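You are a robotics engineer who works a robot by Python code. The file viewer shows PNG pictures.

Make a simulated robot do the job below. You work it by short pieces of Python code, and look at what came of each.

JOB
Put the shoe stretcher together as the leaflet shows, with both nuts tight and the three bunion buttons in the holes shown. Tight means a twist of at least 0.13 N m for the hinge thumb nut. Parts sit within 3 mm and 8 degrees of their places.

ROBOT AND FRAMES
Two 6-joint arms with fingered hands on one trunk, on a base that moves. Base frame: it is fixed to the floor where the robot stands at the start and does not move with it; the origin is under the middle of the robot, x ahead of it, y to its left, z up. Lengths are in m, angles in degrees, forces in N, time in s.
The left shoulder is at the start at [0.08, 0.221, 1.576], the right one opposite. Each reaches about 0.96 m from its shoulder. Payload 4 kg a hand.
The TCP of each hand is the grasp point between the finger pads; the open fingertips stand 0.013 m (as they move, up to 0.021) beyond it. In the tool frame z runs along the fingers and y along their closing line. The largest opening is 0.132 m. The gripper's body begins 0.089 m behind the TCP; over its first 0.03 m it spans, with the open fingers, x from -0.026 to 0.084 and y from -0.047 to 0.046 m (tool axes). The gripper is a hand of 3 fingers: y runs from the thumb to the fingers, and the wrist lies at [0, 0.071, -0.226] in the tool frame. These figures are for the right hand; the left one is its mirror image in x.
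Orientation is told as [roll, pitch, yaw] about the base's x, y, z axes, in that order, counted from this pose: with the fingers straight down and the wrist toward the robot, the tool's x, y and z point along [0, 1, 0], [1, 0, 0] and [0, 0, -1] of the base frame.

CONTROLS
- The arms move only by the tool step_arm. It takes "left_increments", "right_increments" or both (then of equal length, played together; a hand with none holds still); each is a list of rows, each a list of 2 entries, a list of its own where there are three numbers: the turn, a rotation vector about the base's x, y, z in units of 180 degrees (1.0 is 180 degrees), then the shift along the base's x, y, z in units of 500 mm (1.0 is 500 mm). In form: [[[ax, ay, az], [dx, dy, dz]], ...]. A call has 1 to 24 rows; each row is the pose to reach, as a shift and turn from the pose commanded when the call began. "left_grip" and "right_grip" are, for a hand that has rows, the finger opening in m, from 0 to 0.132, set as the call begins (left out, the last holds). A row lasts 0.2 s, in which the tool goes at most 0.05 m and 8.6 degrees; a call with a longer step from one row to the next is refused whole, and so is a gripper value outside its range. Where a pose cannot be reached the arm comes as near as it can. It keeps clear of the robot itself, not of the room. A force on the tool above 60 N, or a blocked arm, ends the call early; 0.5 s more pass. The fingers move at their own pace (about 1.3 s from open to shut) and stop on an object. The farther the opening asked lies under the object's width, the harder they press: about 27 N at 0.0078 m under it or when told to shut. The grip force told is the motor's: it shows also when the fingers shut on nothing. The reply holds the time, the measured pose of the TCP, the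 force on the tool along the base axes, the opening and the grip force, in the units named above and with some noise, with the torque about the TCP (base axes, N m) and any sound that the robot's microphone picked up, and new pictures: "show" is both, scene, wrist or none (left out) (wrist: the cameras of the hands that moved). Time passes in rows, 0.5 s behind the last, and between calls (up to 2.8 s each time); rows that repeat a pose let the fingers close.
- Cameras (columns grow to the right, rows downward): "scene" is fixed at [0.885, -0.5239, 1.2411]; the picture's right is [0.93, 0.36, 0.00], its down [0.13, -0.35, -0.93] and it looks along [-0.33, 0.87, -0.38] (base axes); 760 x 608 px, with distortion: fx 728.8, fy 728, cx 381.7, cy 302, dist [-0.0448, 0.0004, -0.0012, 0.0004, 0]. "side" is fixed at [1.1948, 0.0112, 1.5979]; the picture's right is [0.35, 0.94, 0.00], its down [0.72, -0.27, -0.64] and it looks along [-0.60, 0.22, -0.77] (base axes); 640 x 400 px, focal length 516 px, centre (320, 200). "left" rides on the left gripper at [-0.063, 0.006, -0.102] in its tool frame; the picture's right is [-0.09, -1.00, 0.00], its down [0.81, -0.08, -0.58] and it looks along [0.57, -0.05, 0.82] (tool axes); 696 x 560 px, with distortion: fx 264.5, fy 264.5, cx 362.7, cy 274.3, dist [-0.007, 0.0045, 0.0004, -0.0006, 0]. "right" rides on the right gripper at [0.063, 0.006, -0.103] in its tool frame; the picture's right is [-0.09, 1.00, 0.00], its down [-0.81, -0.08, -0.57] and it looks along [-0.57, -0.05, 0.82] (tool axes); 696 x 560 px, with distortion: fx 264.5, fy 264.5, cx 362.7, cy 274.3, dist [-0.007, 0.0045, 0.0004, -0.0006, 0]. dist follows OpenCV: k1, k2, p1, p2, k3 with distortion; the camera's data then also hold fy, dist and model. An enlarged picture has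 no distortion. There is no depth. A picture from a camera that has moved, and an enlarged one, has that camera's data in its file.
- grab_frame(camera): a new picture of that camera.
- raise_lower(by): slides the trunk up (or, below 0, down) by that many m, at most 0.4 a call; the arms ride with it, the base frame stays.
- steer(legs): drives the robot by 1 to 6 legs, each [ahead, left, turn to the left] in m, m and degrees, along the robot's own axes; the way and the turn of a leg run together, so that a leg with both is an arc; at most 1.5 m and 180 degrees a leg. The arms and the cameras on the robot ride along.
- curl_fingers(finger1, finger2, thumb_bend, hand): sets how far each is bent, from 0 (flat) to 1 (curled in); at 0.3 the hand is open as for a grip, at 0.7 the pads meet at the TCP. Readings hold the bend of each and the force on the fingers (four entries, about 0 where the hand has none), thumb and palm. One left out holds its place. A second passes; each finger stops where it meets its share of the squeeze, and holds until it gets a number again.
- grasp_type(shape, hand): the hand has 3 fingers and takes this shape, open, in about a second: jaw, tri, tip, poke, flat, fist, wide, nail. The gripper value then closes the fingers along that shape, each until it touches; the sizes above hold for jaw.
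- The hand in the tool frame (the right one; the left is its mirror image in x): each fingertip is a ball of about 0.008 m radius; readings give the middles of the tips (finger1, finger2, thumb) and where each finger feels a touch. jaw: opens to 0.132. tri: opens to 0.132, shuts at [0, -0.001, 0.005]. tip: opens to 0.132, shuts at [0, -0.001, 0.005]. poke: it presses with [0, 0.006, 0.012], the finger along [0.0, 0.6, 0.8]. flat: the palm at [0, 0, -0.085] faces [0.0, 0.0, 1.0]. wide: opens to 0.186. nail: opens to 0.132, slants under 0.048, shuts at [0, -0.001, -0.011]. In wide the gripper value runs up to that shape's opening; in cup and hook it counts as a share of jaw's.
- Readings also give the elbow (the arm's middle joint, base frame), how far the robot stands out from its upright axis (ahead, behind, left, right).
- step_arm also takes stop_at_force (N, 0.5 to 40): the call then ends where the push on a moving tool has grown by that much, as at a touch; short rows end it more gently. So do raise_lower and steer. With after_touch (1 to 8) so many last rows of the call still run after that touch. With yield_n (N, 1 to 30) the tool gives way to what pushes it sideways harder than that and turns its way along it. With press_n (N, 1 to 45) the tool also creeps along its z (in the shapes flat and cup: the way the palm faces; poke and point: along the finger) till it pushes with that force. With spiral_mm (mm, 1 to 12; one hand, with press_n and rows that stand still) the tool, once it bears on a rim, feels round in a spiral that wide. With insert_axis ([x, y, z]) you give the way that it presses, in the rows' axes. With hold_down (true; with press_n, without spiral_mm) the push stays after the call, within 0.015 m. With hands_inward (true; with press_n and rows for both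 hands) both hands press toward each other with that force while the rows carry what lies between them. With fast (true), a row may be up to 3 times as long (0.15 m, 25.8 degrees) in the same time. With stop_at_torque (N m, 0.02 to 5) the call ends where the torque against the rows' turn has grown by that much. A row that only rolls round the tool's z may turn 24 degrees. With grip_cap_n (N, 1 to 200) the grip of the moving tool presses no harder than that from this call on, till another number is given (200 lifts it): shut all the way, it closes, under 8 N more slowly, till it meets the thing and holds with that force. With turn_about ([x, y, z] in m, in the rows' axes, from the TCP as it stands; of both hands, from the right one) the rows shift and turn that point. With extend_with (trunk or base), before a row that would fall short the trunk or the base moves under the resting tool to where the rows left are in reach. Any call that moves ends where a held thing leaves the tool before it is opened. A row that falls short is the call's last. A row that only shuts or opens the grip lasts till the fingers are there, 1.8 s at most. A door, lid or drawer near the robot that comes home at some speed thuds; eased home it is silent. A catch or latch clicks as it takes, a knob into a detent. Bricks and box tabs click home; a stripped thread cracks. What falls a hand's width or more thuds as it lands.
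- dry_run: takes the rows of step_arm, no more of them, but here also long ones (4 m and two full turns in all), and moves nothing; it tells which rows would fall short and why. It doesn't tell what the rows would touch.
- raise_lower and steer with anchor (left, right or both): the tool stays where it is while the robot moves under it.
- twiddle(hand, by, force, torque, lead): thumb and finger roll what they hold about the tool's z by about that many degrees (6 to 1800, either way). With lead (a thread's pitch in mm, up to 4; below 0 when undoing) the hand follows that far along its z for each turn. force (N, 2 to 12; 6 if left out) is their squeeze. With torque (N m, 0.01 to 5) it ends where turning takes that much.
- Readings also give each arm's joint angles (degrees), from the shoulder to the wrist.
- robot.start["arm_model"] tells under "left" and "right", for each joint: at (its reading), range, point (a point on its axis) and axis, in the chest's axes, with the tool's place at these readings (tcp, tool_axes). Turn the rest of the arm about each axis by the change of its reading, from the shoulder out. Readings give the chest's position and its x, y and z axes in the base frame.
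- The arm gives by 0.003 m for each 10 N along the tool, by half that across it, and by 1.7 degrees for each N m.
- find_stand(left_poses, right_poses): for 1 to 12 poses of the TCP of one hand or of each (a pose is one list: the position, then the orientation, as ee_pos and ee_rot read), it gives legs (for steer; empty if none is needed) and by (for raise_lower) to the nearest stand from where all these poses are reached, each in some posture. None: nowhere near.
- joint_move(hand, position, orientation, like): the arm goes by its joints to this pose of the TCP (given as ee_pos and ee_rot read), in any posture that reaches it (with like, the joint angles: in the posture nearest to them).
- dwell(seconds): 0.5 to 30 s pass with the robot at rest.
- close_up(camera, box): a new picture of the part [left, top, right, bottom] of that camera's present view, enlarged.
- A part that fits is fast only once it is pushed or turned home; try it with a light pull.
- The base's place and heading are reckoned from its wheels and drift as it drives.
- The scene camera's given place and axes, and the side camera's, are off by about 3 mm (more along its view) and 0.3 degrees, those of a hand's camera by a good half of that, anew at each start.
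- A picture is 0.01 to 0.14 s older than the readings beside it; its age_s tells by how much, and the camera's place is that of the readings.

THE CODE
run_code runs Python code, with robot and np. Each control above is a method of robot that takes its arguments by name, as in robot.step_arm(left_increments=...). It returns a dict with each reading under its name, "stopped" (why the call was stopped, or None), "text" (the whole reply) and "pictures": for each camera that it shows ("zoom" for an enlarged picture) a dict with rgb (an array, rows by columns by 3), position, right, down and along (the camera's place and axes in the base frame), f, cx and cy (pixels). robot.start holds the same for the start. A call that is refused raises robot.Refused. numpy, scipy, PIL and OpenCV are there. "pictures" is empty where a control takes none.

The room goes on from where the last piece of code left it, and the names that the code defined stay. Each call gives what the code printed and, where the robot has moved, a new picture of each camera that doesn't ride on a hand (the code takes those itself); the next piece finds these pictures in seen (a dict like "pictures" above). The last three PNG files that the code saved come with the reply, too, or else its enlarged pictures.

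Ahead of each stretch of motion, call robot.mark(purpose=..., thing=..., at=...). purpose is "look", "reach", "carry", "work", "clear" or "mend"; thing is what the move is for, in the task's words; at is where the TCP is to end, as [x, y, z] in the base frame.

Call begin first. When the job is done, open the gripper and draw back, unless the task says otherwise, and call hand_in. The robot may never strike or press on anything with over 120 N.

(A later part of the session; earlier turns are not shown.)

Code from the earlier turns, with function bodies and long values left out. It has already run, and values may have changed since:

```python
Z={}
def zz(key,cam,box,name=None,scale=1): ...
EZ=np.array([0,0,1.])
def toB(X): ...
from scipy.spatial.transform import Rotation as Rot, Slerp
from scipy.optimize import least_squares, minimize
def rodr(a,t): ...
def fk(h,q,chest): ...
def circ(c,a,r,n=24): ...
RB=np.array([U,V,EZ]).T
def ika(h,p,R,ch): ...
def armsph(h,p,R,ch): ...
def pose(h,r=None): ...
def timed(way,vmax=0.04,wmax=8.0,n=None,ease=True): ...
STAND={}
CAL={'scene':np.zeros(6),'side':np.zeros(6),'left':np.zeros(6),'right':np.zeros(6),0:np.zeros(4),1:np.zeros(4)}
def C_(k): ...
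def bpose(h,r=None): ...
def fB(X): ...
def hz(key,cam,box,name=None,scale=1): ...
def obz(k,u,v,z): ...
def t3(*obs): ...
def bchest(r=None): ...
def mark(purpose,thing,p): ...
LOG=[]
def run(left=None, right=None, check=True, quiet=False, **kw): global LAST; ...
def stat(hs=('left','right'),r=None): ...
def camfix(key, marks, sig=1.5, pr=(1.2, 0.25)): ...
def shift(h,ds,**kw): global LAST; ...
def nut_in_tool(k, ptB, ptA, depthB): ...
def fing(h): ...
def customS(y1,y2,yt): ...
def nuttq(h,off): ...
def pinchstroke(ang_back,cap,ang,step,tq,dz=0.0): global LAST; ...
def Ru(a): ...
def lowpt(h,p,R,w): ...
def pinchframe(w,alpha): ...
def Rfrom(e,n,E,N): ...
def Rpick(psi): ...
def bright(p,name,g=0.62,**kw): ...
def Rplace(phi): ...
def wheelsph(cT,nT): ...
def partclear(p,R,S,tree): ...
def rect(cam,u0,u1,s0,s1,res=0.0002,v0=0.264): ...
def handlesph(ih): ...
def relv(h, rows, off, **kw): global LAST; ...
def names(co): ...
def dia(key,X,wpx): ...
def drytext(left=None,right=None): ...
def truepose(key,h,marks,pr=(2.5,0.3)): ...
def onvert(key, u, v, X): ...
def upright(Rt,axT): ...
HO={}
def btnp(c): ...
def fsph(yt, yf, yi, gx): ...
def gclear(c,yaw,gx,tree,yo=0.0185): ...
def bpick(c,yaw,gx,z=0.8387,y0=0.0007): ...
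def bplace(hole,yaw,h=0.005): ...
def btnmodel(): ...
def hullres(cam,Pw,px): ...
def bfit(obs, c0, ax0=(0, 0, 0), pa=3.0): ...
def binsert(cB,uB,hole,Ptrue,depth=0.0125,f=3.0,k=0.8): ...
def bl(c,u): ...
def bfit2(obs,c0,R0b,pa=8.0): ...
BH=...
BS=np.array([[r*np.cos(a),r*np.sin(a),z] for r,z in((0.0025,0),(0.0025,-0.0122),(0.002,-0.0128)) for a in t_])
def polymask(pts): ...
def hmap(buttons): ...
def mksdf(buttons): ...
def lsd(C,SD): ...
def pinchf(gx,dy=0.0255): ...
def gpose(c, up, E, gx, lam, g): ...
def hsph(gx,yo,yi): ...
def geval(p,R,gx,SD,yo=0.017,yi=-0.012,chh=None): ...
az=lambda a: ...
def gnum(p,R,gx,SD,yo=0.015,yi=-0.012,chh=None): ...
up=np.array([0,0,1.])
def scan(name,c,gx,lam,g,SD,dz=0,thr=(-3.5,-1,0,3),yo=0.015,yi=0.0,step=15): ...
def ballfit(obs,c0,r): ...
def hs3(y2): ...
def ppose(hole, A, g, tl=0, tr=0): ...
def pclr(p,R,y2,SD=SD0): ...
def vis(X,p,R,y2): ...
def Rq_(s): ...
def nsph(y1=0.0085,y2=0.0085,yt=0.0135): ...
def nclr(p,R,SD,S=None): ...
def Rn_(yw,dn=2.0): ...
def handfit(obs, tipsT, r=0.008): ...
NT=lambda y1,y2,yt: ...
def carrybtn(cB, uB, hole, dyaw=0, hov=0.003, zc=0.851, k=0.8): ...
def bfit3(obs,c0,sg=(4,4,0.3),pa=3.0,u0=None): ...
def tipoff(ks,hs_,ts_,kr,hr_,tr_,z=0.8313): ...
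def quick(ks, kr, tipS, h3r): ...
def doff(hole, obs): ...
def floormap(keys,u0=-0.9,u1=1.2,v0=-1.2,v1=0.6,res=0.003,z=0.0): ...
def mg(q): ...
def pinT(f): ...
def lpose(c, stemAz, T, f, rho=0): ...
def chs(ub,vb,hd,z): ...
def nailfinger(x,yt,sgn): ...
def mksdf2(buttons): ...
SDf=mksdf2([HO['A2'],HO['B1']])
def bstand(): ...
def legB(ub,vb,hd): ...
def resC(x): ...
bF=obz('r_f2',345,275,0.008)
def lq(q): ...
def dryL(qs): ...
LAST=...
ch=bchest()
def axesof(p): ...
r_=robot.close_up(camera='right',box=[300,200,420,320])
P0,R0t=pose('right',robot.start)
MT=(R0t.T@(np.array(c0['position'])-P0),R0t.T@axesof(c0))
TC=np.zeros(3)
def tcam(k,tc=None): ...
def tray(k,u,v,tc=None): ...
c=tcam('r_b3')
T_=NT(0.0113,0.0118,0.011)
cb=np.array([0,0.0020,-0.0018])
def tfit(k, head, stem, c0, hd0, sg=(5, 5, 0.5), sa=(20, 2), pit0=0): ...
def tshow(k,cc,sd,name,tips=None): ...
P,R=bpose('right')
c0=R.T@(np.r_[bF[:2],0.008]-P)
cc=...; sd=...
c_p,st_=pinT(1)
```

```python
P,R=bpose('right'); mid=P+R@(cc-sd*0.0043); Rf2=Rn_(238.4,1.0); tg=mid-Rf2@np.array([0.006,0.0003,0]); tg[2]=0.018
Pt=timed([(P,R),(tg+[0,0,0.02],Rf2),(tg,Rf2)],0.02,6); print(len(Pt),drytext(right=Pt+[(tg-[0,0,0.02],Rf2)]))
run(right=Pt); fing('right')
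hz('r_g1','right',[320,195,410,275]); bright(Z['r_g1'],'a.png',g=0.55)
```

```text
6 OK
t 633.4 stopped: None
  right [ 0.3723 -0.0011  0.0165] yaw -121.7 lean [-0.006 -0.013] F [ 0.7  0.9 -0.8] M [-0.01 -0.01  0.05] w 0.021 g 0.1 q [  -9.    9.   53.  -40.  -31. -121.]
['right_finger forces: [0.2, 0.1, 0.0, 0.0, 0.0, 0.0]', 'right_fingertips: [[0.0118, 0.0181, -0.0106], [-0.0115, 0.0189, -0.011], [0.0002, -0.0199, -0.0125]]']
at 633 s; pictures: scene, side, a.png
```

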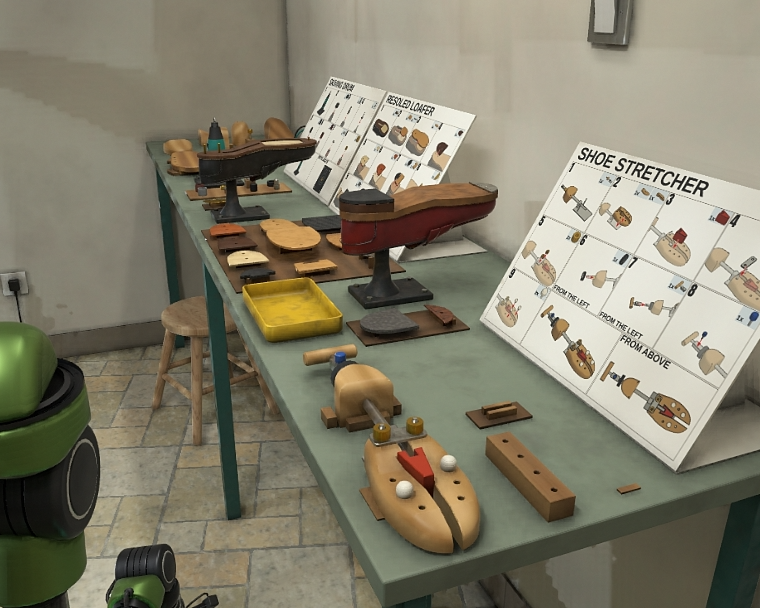

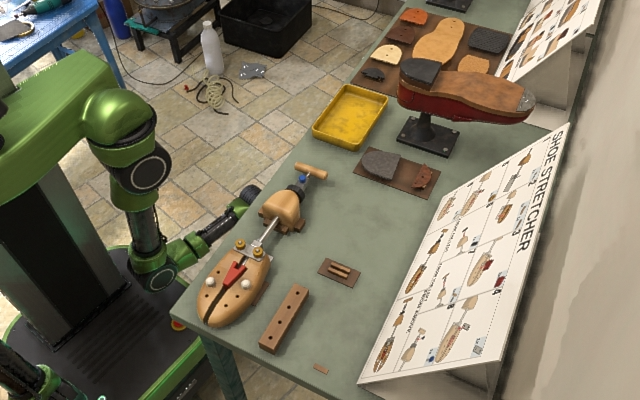

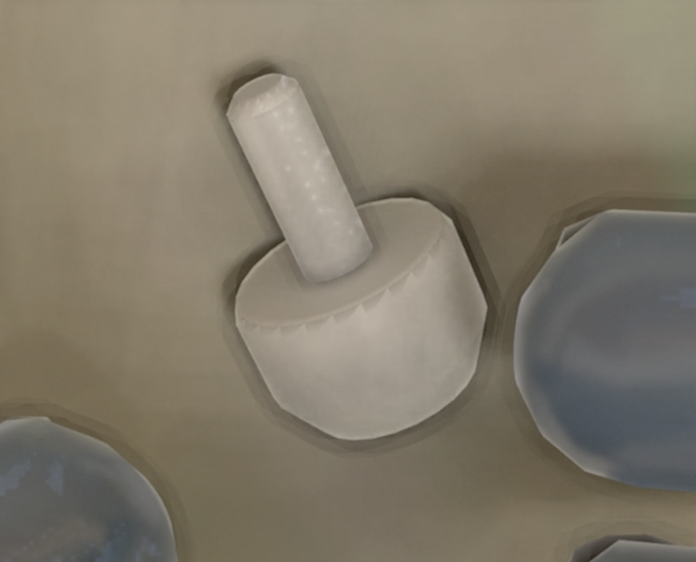

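```python
P,R=bpose('right')
cc,sd=tfit('r_g1',[(235,318),(242,285),(265,256),(385,200),(415,198),(450,215),(470,260),(487,305),(478,370),(440,412),(395,433),(350,440),(310,428),(280,406),(255,362)],[(227,115),(240,88),(272,73),(296,80),(328,150),(355,207),(255,175),(282,235)],np.array([0.010,-0.001,0.0092]),-18,sg=(5,5,1.0),sa=(20,1))
tshow('r_g1',cc,sd,'a.png'); mid=cc-sd*0.0043; print('mid',(mid*1e3).round(2),'floor gap',(R@mid)[2])
```

```text
base mm [10.49  0.31  7.16] heading -18.2 pitch 0.7 sd [0.14 0.03 0.28 0.26 0.59] res 1.2
mid [6.41 1.65 7.1 ] floor gap -0.007138035521343314
at 633 s; pictures: a.png
```

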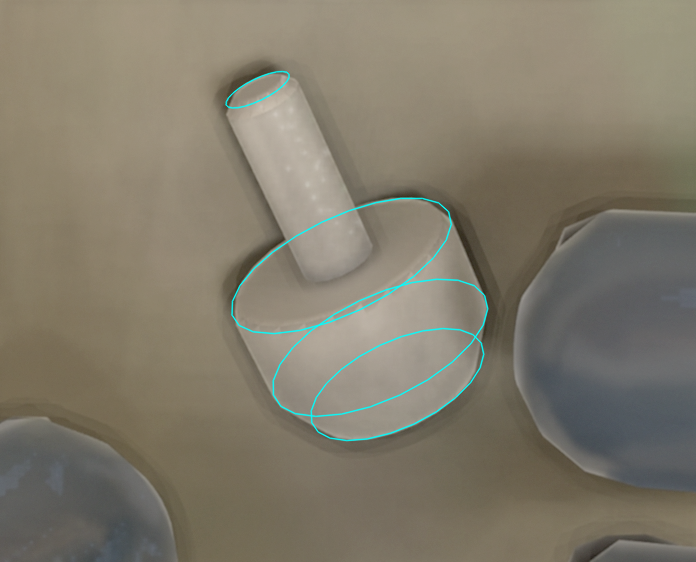

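```python
d=R@np.array([0.0001,0.0012,0]); d[2]=0
r=shift('right',[d*min(1,0.6+i)+[0,0,-z] for i,z in enumerate((0.003,0.007,0.0115,0.0145,0.016,0.0172,0.0184,0.0196,0.0208))],stop_at_force=1.8); fing('right')
hz('r_g2','right',[320,215,410,295]); bright(Z['r_g2'],'a.png',g=0.55)
```

```text
t 635.7 stopped: stopped in row 9 (right hand): the force on the tool changed by as much as was asked; the commanded pose now lies on the row's line, as far along as the tool got
  right [ 0.3706 -0.0008 -0.0031] yaw -121.7 lean [-0.006 -0.013] F [ 0.2 -0.1  1.3] M [0.03 0.   0.01] w 0.0212 g 0.0 q [  -9.   11.   45.  -46.  -27. -114.]
  > stopped in row 9 (right hand): the force on the tool changed by as much as was asked; the commanded pose now lies on the row's line, as far along as the tool got
['right_finger forces: [0.0, 0.0, 0.0, 0.1, 0.3, 0.0]', 'right_fingertips: [[0.0118, 0.0181, -0.0106], [-0.0115, 0.0189, -0.011], [0.0006, -0.0188, -0.0118]]']
at 636 s; pictures: scene, side, a.png
```

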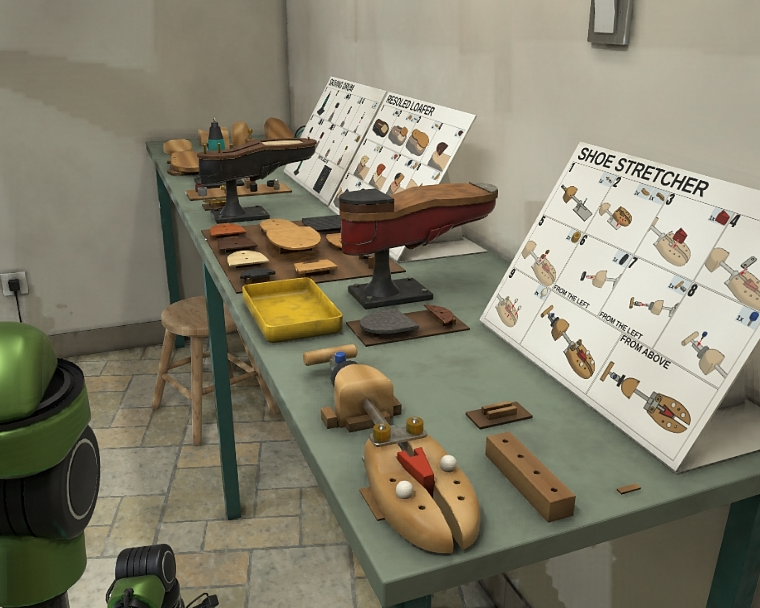

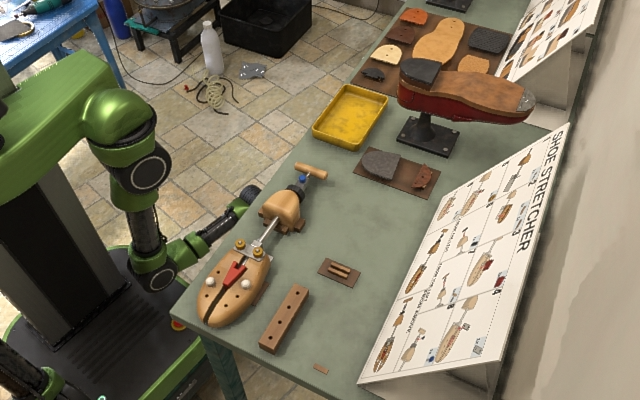

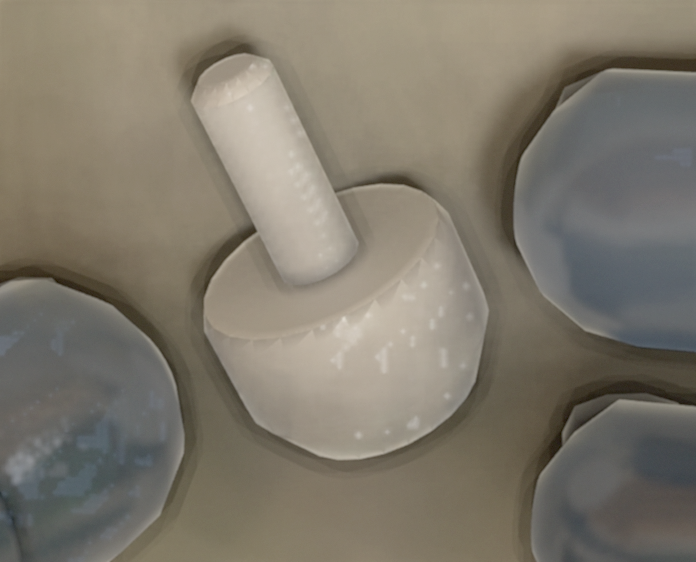

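```python
P,R=bpose('right')
cc,sd=tfit('r_g2',[(204,318),(208,285),(232,252),(370,184),(405,185),(440,203),(465,255),(488,310),(478,378),(440,428),(390,453),(340,460),(295,447),(258,424),(228,372)],[(191,100),(205,72),(243,53),(270,60),(303,130),(333,190),(222,165),(255,230)],np.array([0.010,-0.001,-0.0098]),-18,sg=(5,5,0.3),sa=(20,1))
tshow('r_g2',cc,sd,'a.png',NT(0.0187,0.0187,0.0190)); mid=cc-sd*0.0043; print('mid',(mid*1e3).round(2))
for n,t in(('f1',[0.012,0.0128,-0.011]),('th',[0,-0.0128,-0.0117])): print(n,'axial',round(1e3*float((cc-t)@sd),1))
```

```text
base mm [ 10.19  -0.87 -10.6 ] heading -18.0 pitch 0.2 sd [0.1  0.03 0.18 0.24 0.48] res 2.1
mid [  6.1    0.46 -10.62]
f1 axial 2.5
th axial 6.0
at 636 s; pictures: a.png
```

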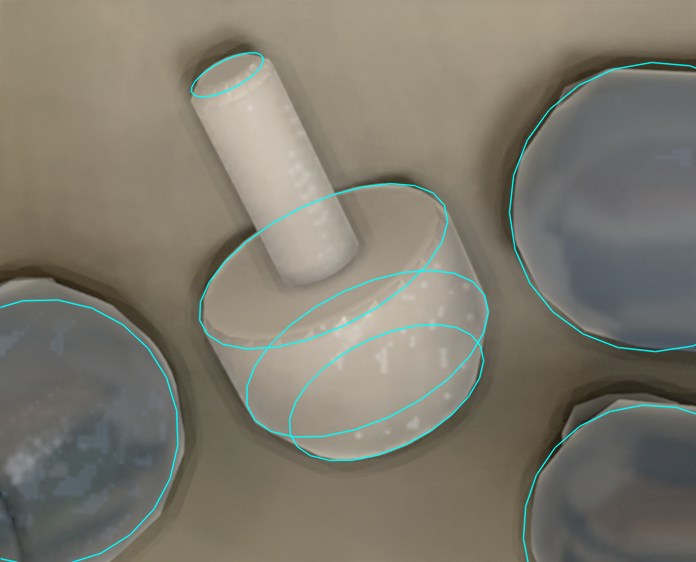

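```python
r=shift('right',[[0,0,0]]*5,right_grip=0.0,grip_cap_n=5); fing('right')
hz('r_g3','right',[320,215,410,295]); bright(Z['r_g3'],'a.png',g=0.55)
```

```text
t 637.5 stopped: None
  right [ 0.3702 -0.0021 -0.0024] yaw -121.7 lean [-0.006 -0.013] F [-0.7  0.3  0.5] M [-0.02  0.03  0.01] w 0.0074 g 5.4 q [  -9.   12.   45.  -46.  -27. -114.]
['right_finger forces: [3.2, 0.0, 0.0, 0.0, 3.2, 0.0]', 'right_fingertips: [[0.0122, 0.0141, -0.0108], [-0.0129, 0.0062, -0.0117], [0.0, -0.0133, -0.0131]]', 'right_touch: [[0.0089, 0.0081, -0.0104], -, [0.0027, -0.0063, -0.0106]]']
at 638 s; pictures: scene, side, a.png
```

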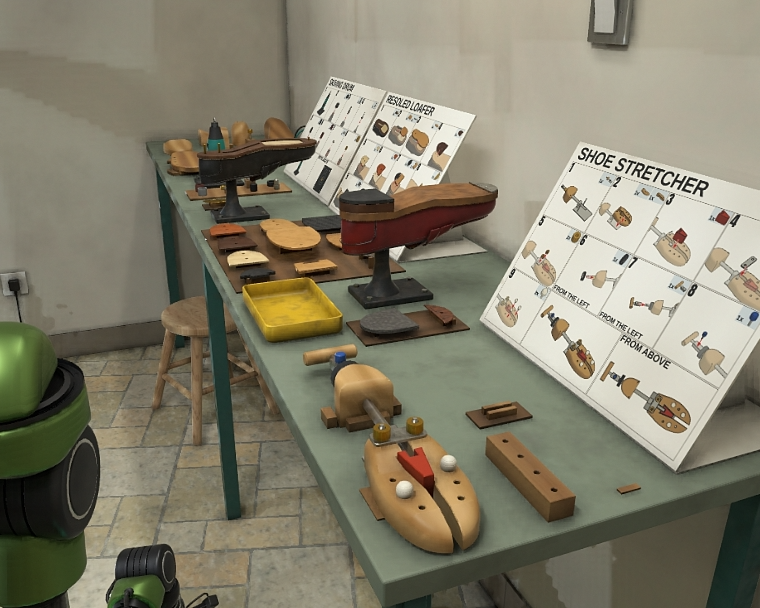

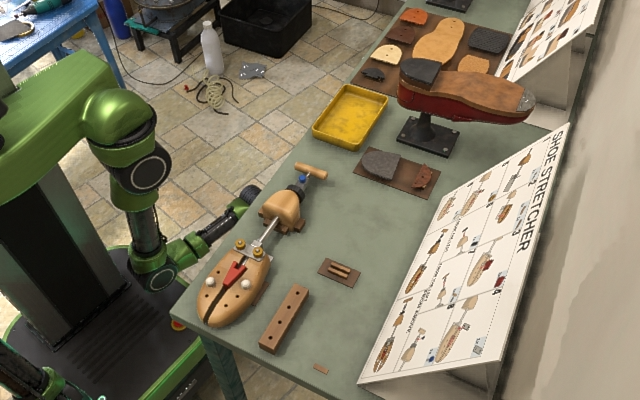

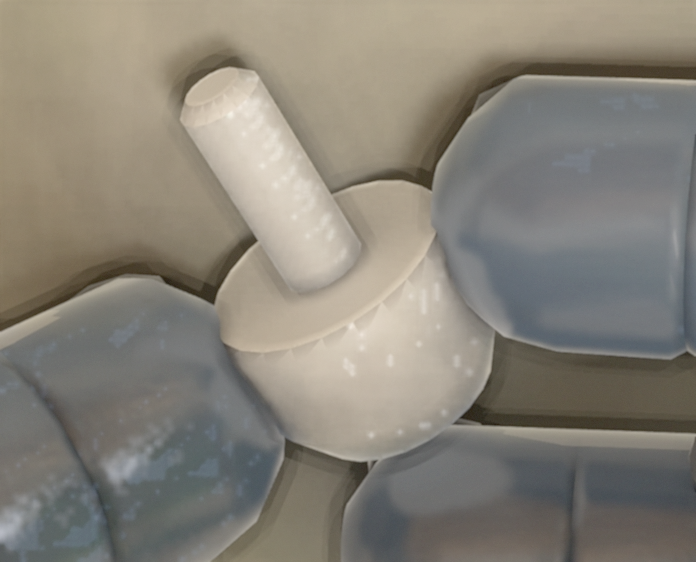

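```python
r=shift('right',[[0,0,0.002],[0,0,0.006]]); fing('right')
hz('r_g4','right',[320,215,410,295]); bright(Z['r_g4'],'a.png',g=0.55)
LAST=robot.dwell(seconds=4); LOG.append(LAST); stat(['right']); fing('right')
hz('r_g5','right',[320,215,410,295]); bright(Z['r_g5'],'b.png',g=0.55)
```

```text
t 638.4 stopped: None
  right [ 0.371  -0.0015  0.0056] yaw -121.7 lean [-0.006 -0.013] F [-0.3 -0.2 -1.2] M [-0.02 -0.04 -0.03] w 0.0069 g 5.3 q [  -9.   10.   48.  -43.  -29. -117.]
['right_finger forces: [3.2, 0.0, 0.0, 0.0, 3.2, 0.0]', 'right_fingertips: [[0.0122, 0.0141, -0.0108], [-0.0129, 0.0062, -0.0117], [0.0, -0.0133, -0.0131]]', 'right_touch: [[0.0093, 0.0073, -0.0097], -, [0.0037, -0.0065, -0.0109]]']
t 642.4 stopped: None
  right [ 0.3711 -0.0013  0.0057] yaw -121.7 lean [-0.006 -0.013] F [0.3 0.2 0.3] M [ 0.01  0.01 -0.01] w 0.0068 g 5.5 q [  -9.   10.   48.  -43.  -29. -117.]
['right_finger forces: [3.6, 0.1, 0.1, 0.1, 3.6, 0.0]', 'right_fingertips: [[0.012, 0.0131, -0.0117], [-0.0129, 0.0062, -0.0117], [0.0006, -0.0133, -0.0124]]', 'right_touch: [[0.0089, 0.0085, -0.0103], -, [0.0029, -0.007, -0.0115]]']
at 642 s; pictures: scene, side, a.png, b.png
```

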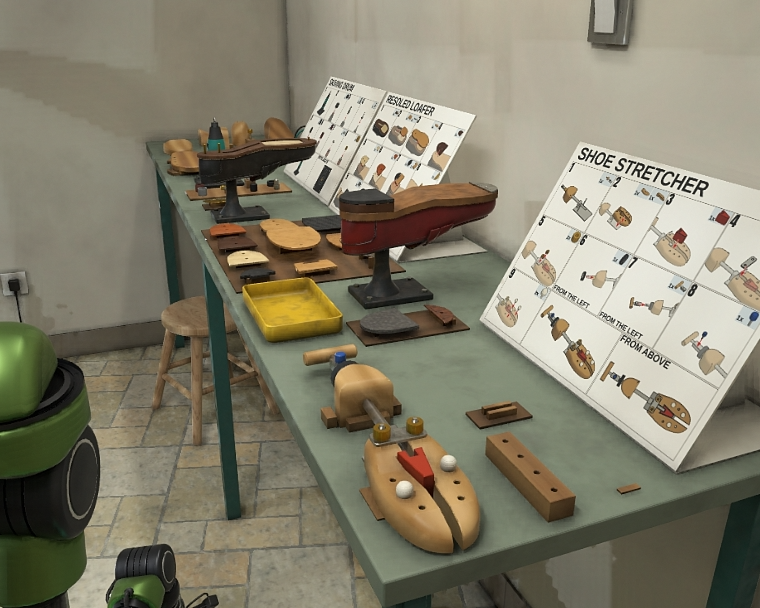

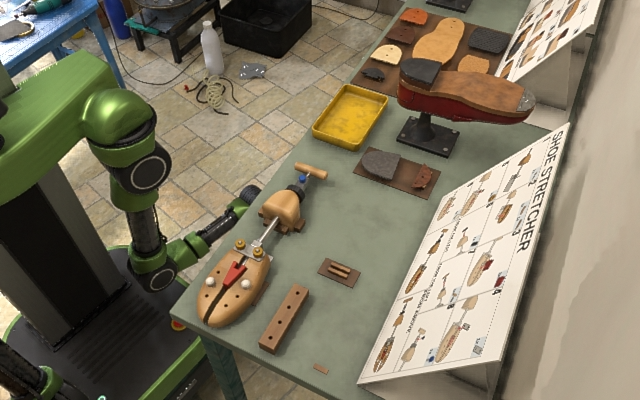

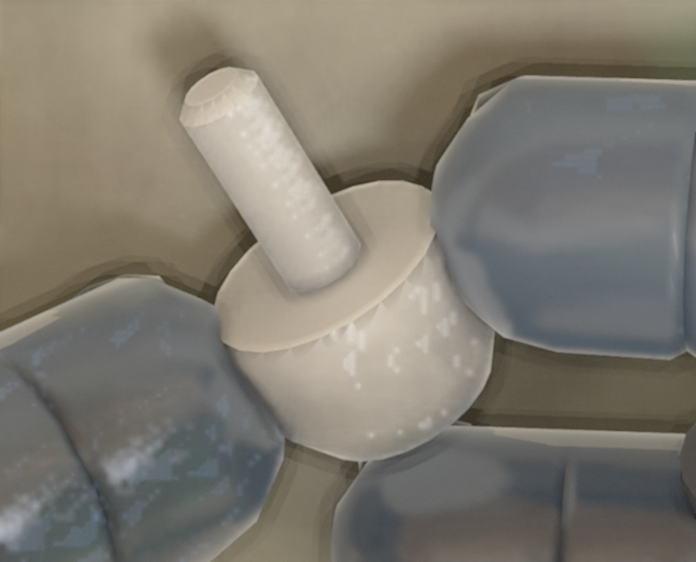

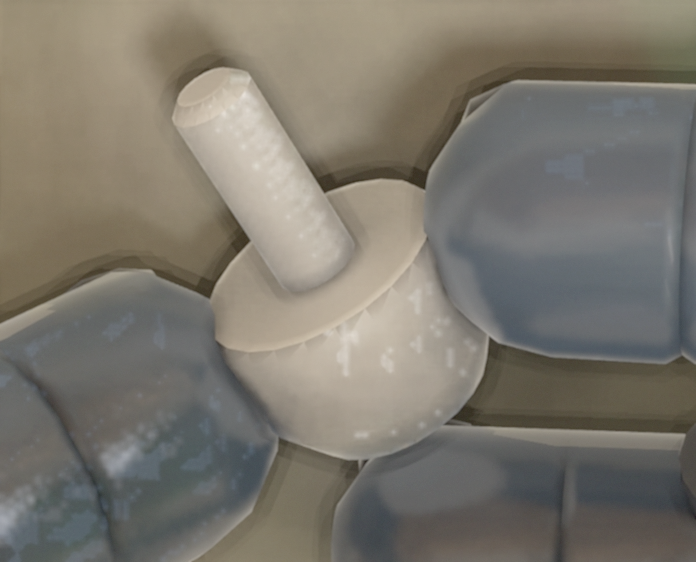

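```python
cc,sd=tfit('r_g5',[(210,305),(222,268),(245,243),(345,184),(380,179),(415,186),(487,350),(472,400),(440,430),(400,450),(360,458),(315,450),(285,436)],[(172,120),(182,92),(222,68),(247,71),(285,135),(322,190),(208,182),(245,238)],np.array([0.010,-0.001,-0.0103]),-24,sg=(5,5,0.6),sa=(20,5))
tshow('r_g5',cc,sd,'a.png'); bT,sT=cc.copy(),sd.copy()
def spose(base,T,rho,saz=0):
    dz=np.array([0,0,1.]); dz=dz-sT*(sT@dz); dz/=np.linalg.norm(dz)
    sd=az(saz)*np.cos(np.radians(T))-up*np.sin(np.radians(T)); dn=-az(saz)*np.sin(np.radians(T))-up*np.cos(np.radians(T))
    R=rodr(sd,np.radians(rho))@Rfrom(sT,dz,sd,dn); return base-R@bT,R
S1=nsph(0.013,0.005,0.0135); S2=nsph(0.017,0.017,0.018)
for T in(55,60,65):
    for rho in(0,6,12):
        hs=[h for h in np.arange(0.004,0.016,0.0005) if min(nclr(*spose(np.array([0.102,0.0029,0.8313+h]),T,rho),SDf,S_) for S_ in(S1,S2))>1.2]
        print('T',T,'rho',rho,'base height %.1f tip %.1f rim %.1f'%(hs[0]*1e3,hs[0]*1e3-12.8*np.sin(np.radians(T)),hs[0]*1e3-6.2*np.cos(np.radians(T))))
ps_,Rs_=spose(np.array([0.102,0.0029,0.841]),62,9)
for z in(1.207,1.25,1.3,1.35,1.45): q=ika('right',ps_,Rs_,(np.r_[ch[0][:2],z],ch[1])); print(z,q.round(),fk('right',q,(np.r_[ch[0][:2],z],ch[1]))[2][[2,4]].round(3).tolist())
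C=ps_+S2[:,:3]@Rs_.T; print(C[-13:].round(3))
```

```text
base mm [ 10.13  -1.05 -10.92] heading -22.9 pitch -3.1 sd [0.12 0.03 0.21 0.26 0.46] res 2.4
T 55 rho 0 base height 9.5 tip -1.0 rim 5.9
T 55 rho 6 base height 9.0 tip -1.5 rim 5.4
T 55 rho 12 base height 12.5 tip 2.0 rim 8.9
T 60 rho 0 base height 10.0 tip -1.1 rim 6.9
T 60 rho 6 base height 8.5 tip -2.6 rim 5.4
T 60 rho 12 base height 12.0 tip 0.9 rim 8.9
T 65 rho 0 base height 12.0 tip 0.4 rim 9.4
T 65 rho 6 base height 10.0 tip -1.6 rim 7.4
T 65 rho 12 base height 11.0 tip -0.6 rim 8.4
1.207 [ -19.   -0.  118.   26.  -63. -119.] [[0.319, -0.408, 0.832], [0.27, -0.092, 0.959]]
1.25 [ -19.   -2.  113.   27.  -57. -123.] [[0.321, -0.422, 0.874], [0.27, -0.092, 0.959]]
1.3 [ -19.   -4.  106.   31.  -49. -128.] [[0.322, -0.431, 0.924], [0.27, -0.092, 0.959]]
1.35 [ -19.   -4.   98.   35.  -42. -134.] [[0.322, -0.432, 0.973], [0.27, -0.092, 0.959]]
1.45 [ -19.   -1.   77.   51.  -30. -154.] [[0.319, -0.413, 1.075], [0.27, -0.092, 0.959]]
[[ 0.201 -0.012  0.897]
 [ 0.182 -0.028  0.897]
 [ 0.195 -0.03   0.903]
 [ 0.175  0.002  0.917]
 [ 0.191 -0.001  0.925]
 [ 0.21  -0.044  0.834]
 [ 0.219 -0.047  0.833]
 [ 0.207 -0.035  0.858]
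 [ 0.222  0.011  0.896]
 [ 0.255 -0.072  0.944]
 [ 0.243 -0.054  0.932]
 [ 0.23  -0.036  0.919]
 [ 0.22  -0.022  0.909]]
at 642 s; pictures: a.png
```

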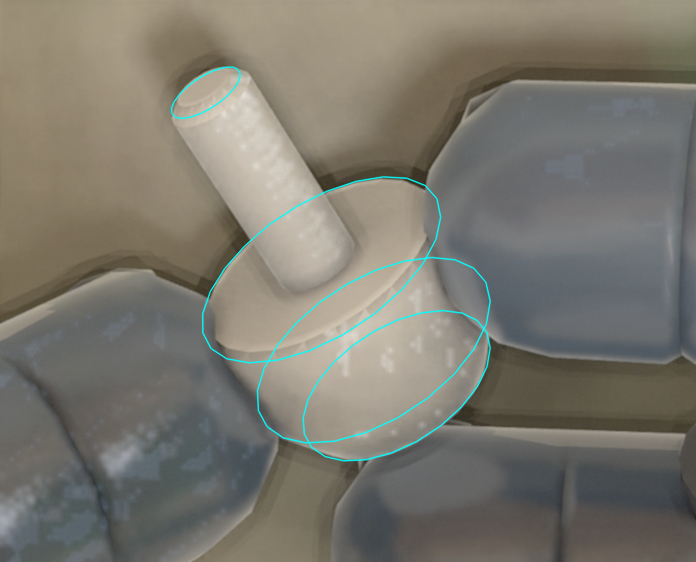

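```python
pH,RH=spose(np.array([0.102,0.0029,0.8313+0.021]),60,6); ch2=(ch[0]+[0,0,0.4],ch[1])
def upway(P,R):
    sl_=Slerp([0,1],Rot.from_matrix([R,RH])); f=lambda s:sl_(s).as_matrix()
    return [(P,R),(np.array([0.355,0.0,0.55]),f(0.15)),(np.array([0.32,0.0,0.72]),f(0.55)),(np.array([0.275,0.0,0.84]),f(0.88)),(np.array([0.21,pH[1],0.885]),RH),(pH+[0.03,0,0.026],RH),(pH+[0.004,0,0.012],RH),(pH,RH)]
P,R=bpose('right'); Pt=timed(upway(P+[0,0,0.4],R),0.042,7.5); print(len(Pt))
for p_,R_ in Pt:
    A_,q=armsph('right',p_,R_,ch2); C=np.vstack([np.c_[p_+S1[:,:3]@R_.T,S1[:,3]],A_]); dd=np.linalg.norm(np.maximum(0,np.c_[C[:,0]-0.165,-0.07-C[:,1],C[:,2]-0.8005]),axis=1)-C[:,3]
    print(p_.round(3),q.round().astype(int),'bench %.3f'%dd.min(),nclr(p_,R_,SDf,S1))
```

```text
18
[ 0.37  -0.001  0.424] [  -9    9   53  -37  -31 -123] bench 0.105 24.0
[ 0.367 -0.001  0.456] [  -8    5   64  -28  -36 -132] bench 0.109 24.0
[ 0.362 -0.     0.496] [  -7    2   75  -20  -42 -140] bench 0.114 24.0
[ 0.357 -0.     0.536] [  -6    0   84  -14  -48 -145] bench 0.118 24.0
[0.351 0.    0.576] [  -4   -1   92   -6  -54 -149] bench 0.131 24.0
[0.344 0.    0.615] [  -2   -1   98    2  -60 -153] bench 0.149 24.0
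[0.336 0.    0.655] [   0   -1  103    9  -66 -154] bench 0.145 24.0
[0.327 0.    0.694] [   2    0  108   15  -71 -154] bench 0.139 24.0
[0.316 0.    0.733] [   4    1  111   21  -76 -152] bench 0.133 24.0
[0.305 0.    0.772] [   6    2  114   27  -80 -149] bench 0.126 24.0
[0.292 0.    0.81 ] [   7    4  117   33  -83 -146] bench 0.118 24.0
[0.272 0.    0.844] [   7    4  118   38  -85 -141] bench 0.115 24.0
[0.243 0.004 0.872] [   4    5  120   39  -84 -136] bench 0.104 24.0
[0.206 0.007 0.885] [  -1    5  121   39  -82 -131] bench 0.087 24.0
[0.166 0.007 0.884] [  -7    4  122   34  -79 -127] bench 0.074 24.0
[0.125 0.007 0.883] [ -13    4  122   30  -76 -123] bench 0.070 24.0
[0.096 0.007 0.872] [ -18    4  120   26  -72 -120] bench 0.060 24.0
[0.088 0.007 0.856] [ -19    3  118   26  -69 -120] bench 0.044 9.1
at 642 s; pictures: none, as the robot has not moved
```

```python
mark('carry','bunion button',pH-[0,0,0.012])
LAST=robot.raise_lower(by=0.4); LOG.append(LAST); stat(['right']); fing('right'); ch=bchest()
hz('r_g6','right',[320,215,410,295]); bright(Z['r_g6'],'a.png',g=0.55)
```

```text
t 647.9 stopped: None
  right [ 0.37   -0.0002  0.4042] yaw -121.7 lean [-0.004 -0.014] F [-0.2  0.3 -1. ] M [ 0.01  0.   -0.01] w 0.0065 g 5.3 q [  -9.   10.   48.  -43.  -28. -117.]
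['right_finger forces: [3.6, 0.1, 0.1, 0.1, 3.6, 0.1]', 'right_fingertips: [[0.012, 0.0131, -0.0117], [-0.0129, 0.0062, -0.0117], [0.0006, -0.0133, -0.0124]]', 'right_touch: [[0.0086, 0.0072, -0.0094], -, [0.0028, -0.0067, -0.0106]]']
at 648 s; pictures: scene, side, a.png
```

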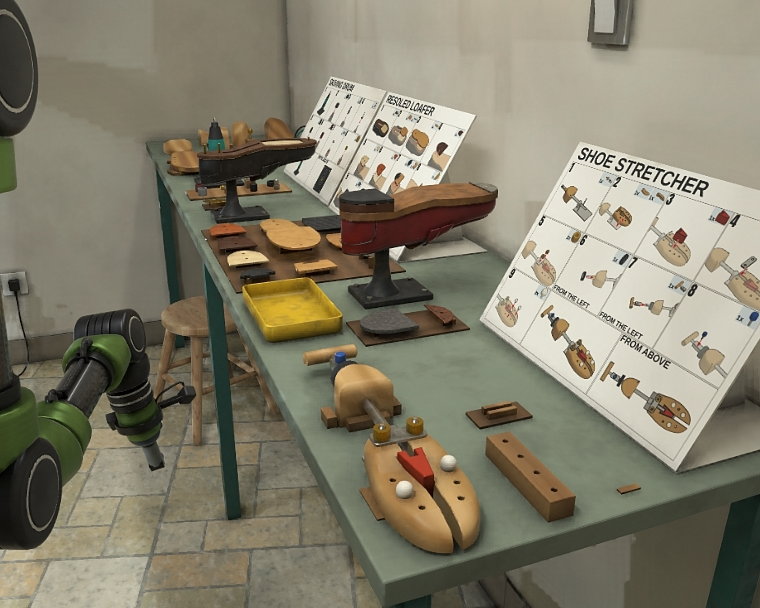

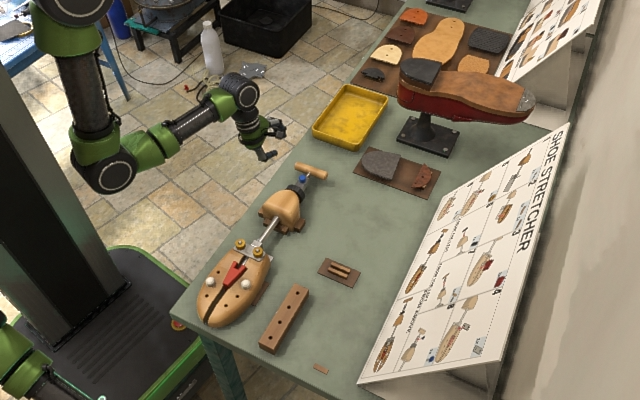

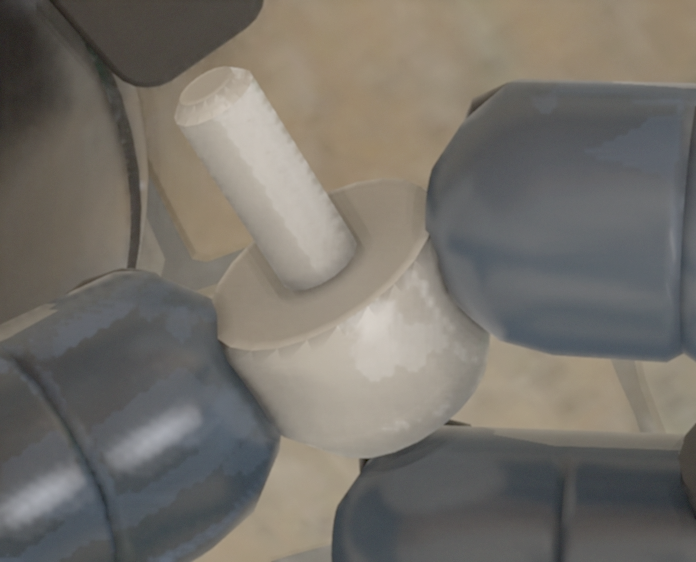

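```python
P,R=bpose('right'); Pt=timed(upway(P,R),0.04,7.5,n=21)
run(right=Pt); fing('right'); ch=bchest()
hz('r_h1','right',[290,170,440,295]); bright(Z['r_h1'],'a.png',g=0.6)
p=zz('d_h1','side',[190,265,270,325]); bright(p,'b.png')
p=zz('s_h1','scene',[390,450,490,530]); bright(p,'c.png')
```

```text
t 653.5 stopped: None
  right [0.0905 0.0043 0.8566] yaw -105.7 lean [ 0.886 -0.104] F [ 0.6 -0.1 -1.1] M [ 0.   -0.04  0.01] w 0.006 g 4.3 q [ -19.    2.  120.   26.  -70. -120.]
['right_finger forces: [3.6, 0.0, 0.0, 0.1, 3.5, 0.0]', 'right_fingertips: [[0.0121, 0.014, -0.0105], [-0.0121, 0.0047, -0.0119], [0.0003, -0.0113, -0.0127]]', 'right_touch: [[0.0093, 0.0074, -0.0101], -, [0.003, -0.0054, -0.0106]]']
at 654 s; pictures: scene, side, a.png, b.png, c.png
```

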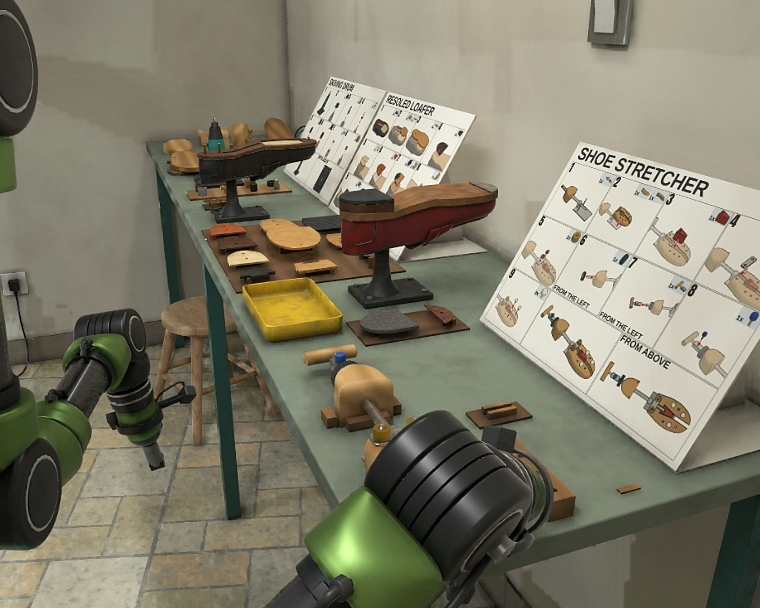

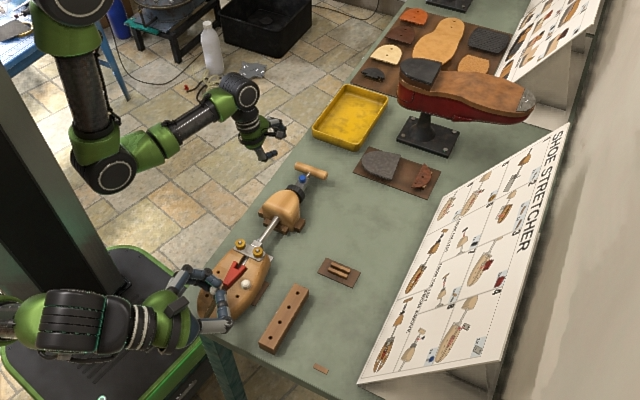

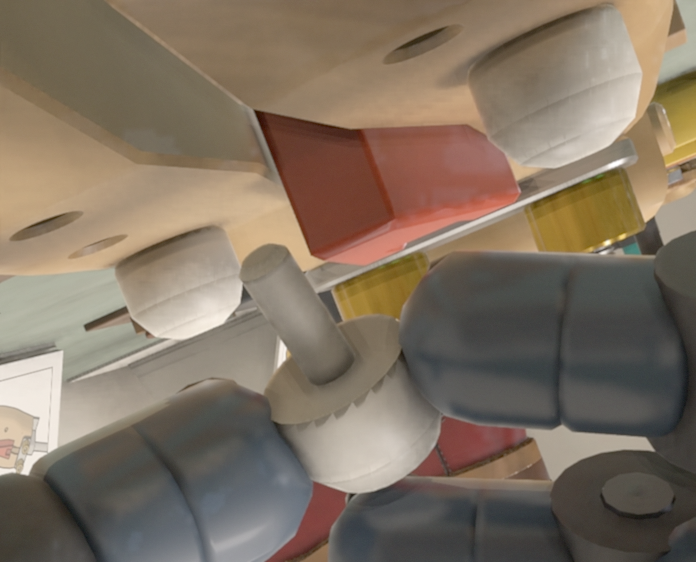

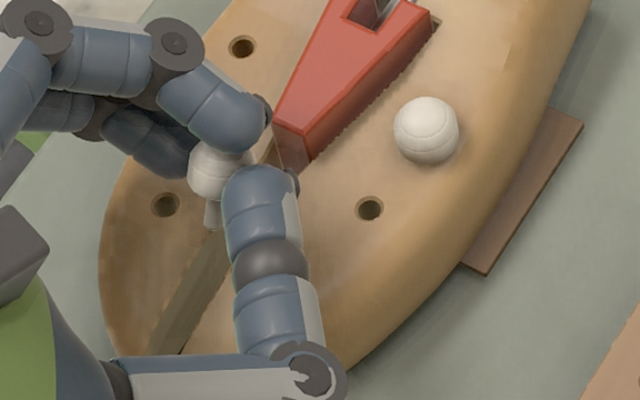

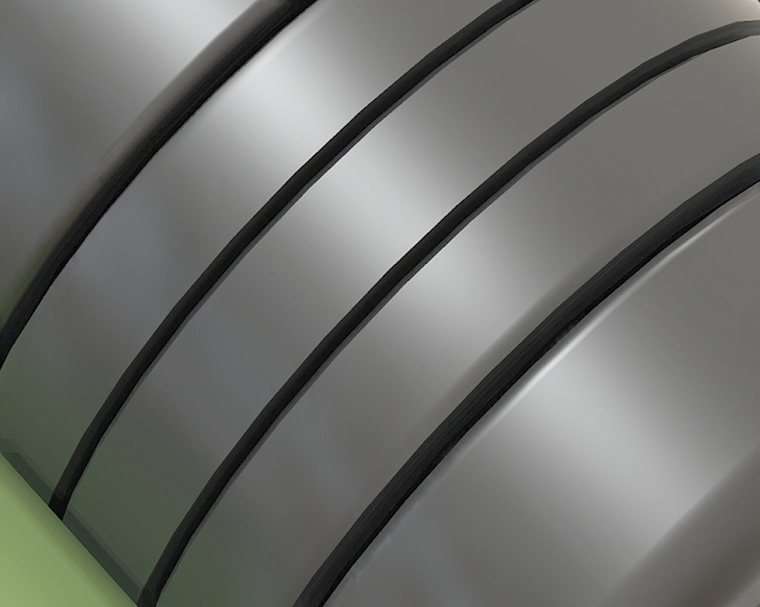

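```python
HN={k:obz('d_h1',*q,0.8313) for k,q in(('A1',(242,46)),('A3',(165,204)),('B2',(369,208)))}; print({k:(v.round(4),((v-HO[k])*1e3).round(1)) for k,v in HN.items()})
HN['B3']=HO['B3']+(HN['B2']-HO['B2'])
camfix('r_h1',[(HN['A3'],422,44),(HN['B3'],45,226),(HN['B2'],98,246)],sig=1.0,pr=(3,0.3))
tip,e=t3(('r_h1',265,262),('d_h1',211,224)); print('tip',tip.round(4),e)
cc,sd=tfit('r_h1',[(265,392),(276,372),(355,318),(380,315),(440,425),(430,455),(405,478),(370,491),(335,489)],[(240,278),(246,256),(270,244),(286,247),(310,287),(330,318),(262,315),(288,350)],bT,-23,sg=(3,3,0.6),sa=(20,3),pit0=-2)
P,R=bpose('right'); c1=C_('r_h1'); ct=tcam('r_h1'); Rw=axesof(c1)@axesof(ct).T; Ptrue=toB(c1['position']-Rw@ct['position']); Rtrue=RB.T@Rw
print('true TCP',Ptrue.round(4),'base',(Ptrue+Rtrue@cc).round(4),'tip',(Ptrue+Rtrue@(cc+0.0128*sd)).round(4),'stem dir',(Rtrue@sd).round(3))
sl=[[[0.080,v,0.8313],[0.112,v,0.8313]] for v in(-0.0019,0.0076)]
bright(c1,'a.png',lines=[fB(np.array(l)) for l in sl]+[circ(fB(HN[k]),EZ,0.00355) for k in('A3','B3','B2')]+[fB(np.array([tip,[tip[0],tip[1],0.8313]]))])
```

```text
{'A1': (array([ 0.0574, -0.0247,  0.8313]), array([ 0., -0.,  0.])), 'A3': (array([ 0.1045, -0.0161,  0.8313]), array([ 0.3, -0. ,  0.2])), 'B2': (array([0.0824, 0.0299, 0.8313]), array([ 0. , -0.2, -0.1]))}
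shot [ 1.87 -0.83  2.26 -0.05 -0.    0.1 ] res 0.3
tip [0.1084 0.0024 0.8427] [0.0, 0.0]
base mm [ 10.01  -0.7  -10.29] heading -24.0 pitch -1.4 sd [0.2  0.06 0.34 0.44 0.86] res 2.2
true TCP [0.0878 0.0071 0.8574] base [0.101  0.0029 0.8533] tip [0.1071 0.0032 0.8421] stem dir [ 0.475  0.026 -0.88 ]
at 654 s; pictures: a.png
```

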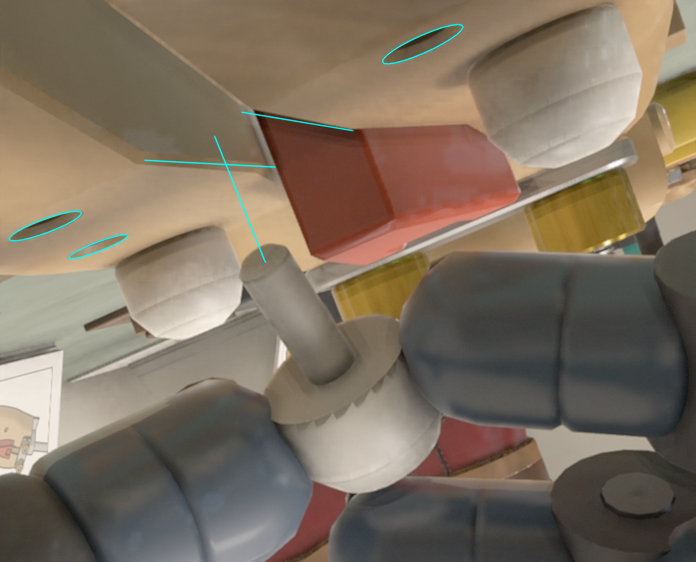

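```python
Ptrue=Ptrue+[0.0007,-0.0004,0.0003]
print([(dz,nclr(Ptrue-[0,0,dz*1e-3],Rtrue,SDf,S1),nclr(Ptrue-[0,0,dz*1e-3],Rtrue,SDf,S2)) for dz in(12,13,14,15,16)])
LAST=robot.raise_lower(by=-0.014,stop_at_force=2.0); LOG.append(LAST); stat(['right']); fing('right'); ch=bchest()
hz('r_h2','right',[290,190,440,315]); bright(Z['r_h2'],'a.png',g=0.6)
p=zz('d_h2','side',[190,265,270,325]); bright(p,'b.png')
```

```text
[(12, 3.4, 2.0), (13, 2.4, 1.8), (14, 1.4, 1.7), (15, 0.4, 1.1), (16, -0.6, 0.2)]
t 655.0 stopped: None
  right [0.0908 0.0051 0.8421] yaw -105.7 lean [ 0.886 -0.104] F [0.4 1.  0. ] M [ 0.01  0.   -0.02] w 0.005 g 5.2 q [ -19.    2.  120.   26.  -70. -121.]
['right_finger forces: [3.6, 0.1, 0.1, 0.1, 3.8, 0.0]', 'right_fingertips: [[0.0118, 0.0136, -0.0098], [-0.0121, 0.0047, -0.0119], [0.0002, -0.013, -0.0121]]', 'right_touch: [[0.0091, 0.0081, -0.0082], -, [0.0039, -0.0074, -0.011]]']
at 655 s; pictures: scene, side, a.png, b.png
```

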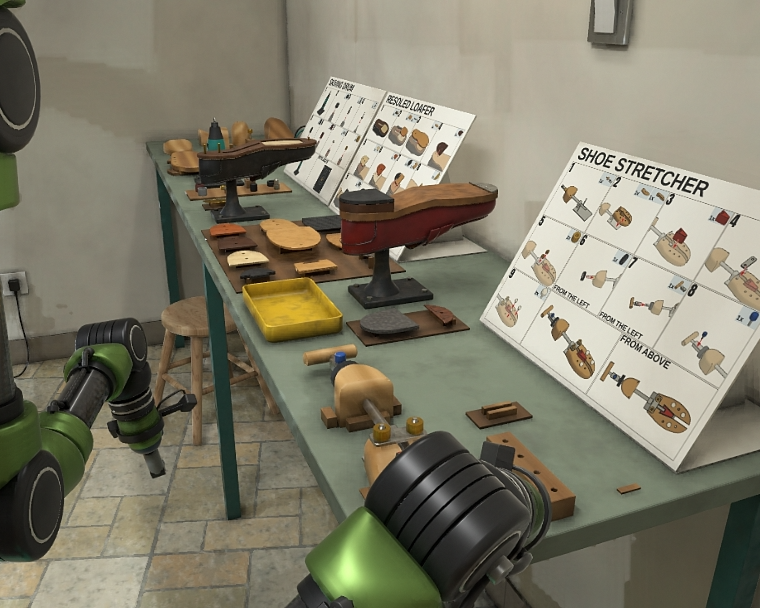

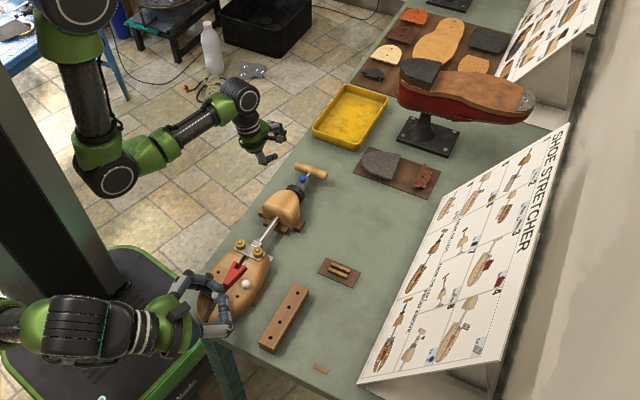

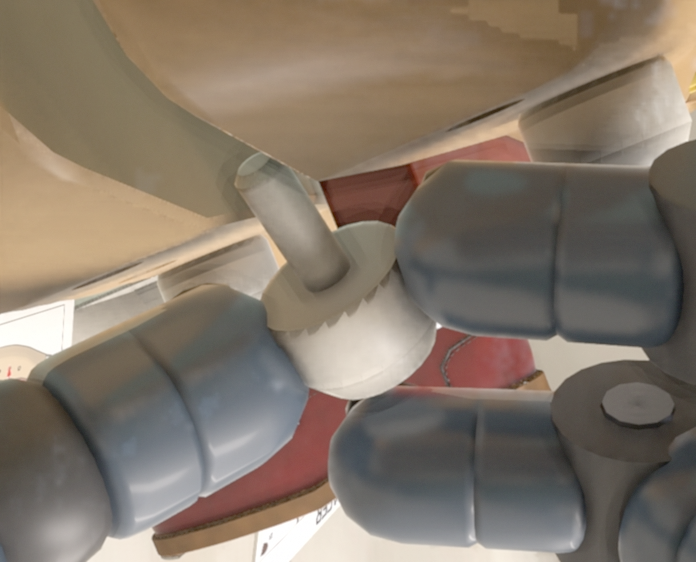

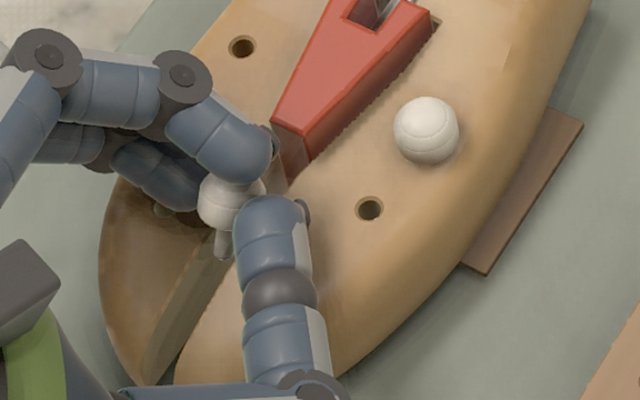

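```python
r=shift('right',[[0,0,0],[0,0,0]],right_grip=0.019,grip_cap_n=200); fing('right')
hz('r_h3','right',[290,190,440,315]); bright(Z['r_h3'],'a.png',g=0.6)
p=zz('d_h3','side',[190,265,270,325]); bright(p,'b.png')
```

```text
t 656.4 stopped: None
  right [0.0908 0.0051 0.8422] yaw -105.7 lean [ 0.886 -0.104] F [-0.5 -0.1  0.6] M [ 0.02  0.01 -0.02] w 0.0192 g 0.0 q [ -19.    2.  120.   26.  -70. -121.]
['right_finger forces: [0.0, 0.1, 0.1, 0.0, 0.1, 0.0]', 'right_fingertips: [[0.0122, 0.018, -0.0113], [-0.0129, 0.0168, -0.0112], [0.0002, -0.0186, -0.0121]]']
at 656 s; pictures: scene, side, a.png, b.png
```

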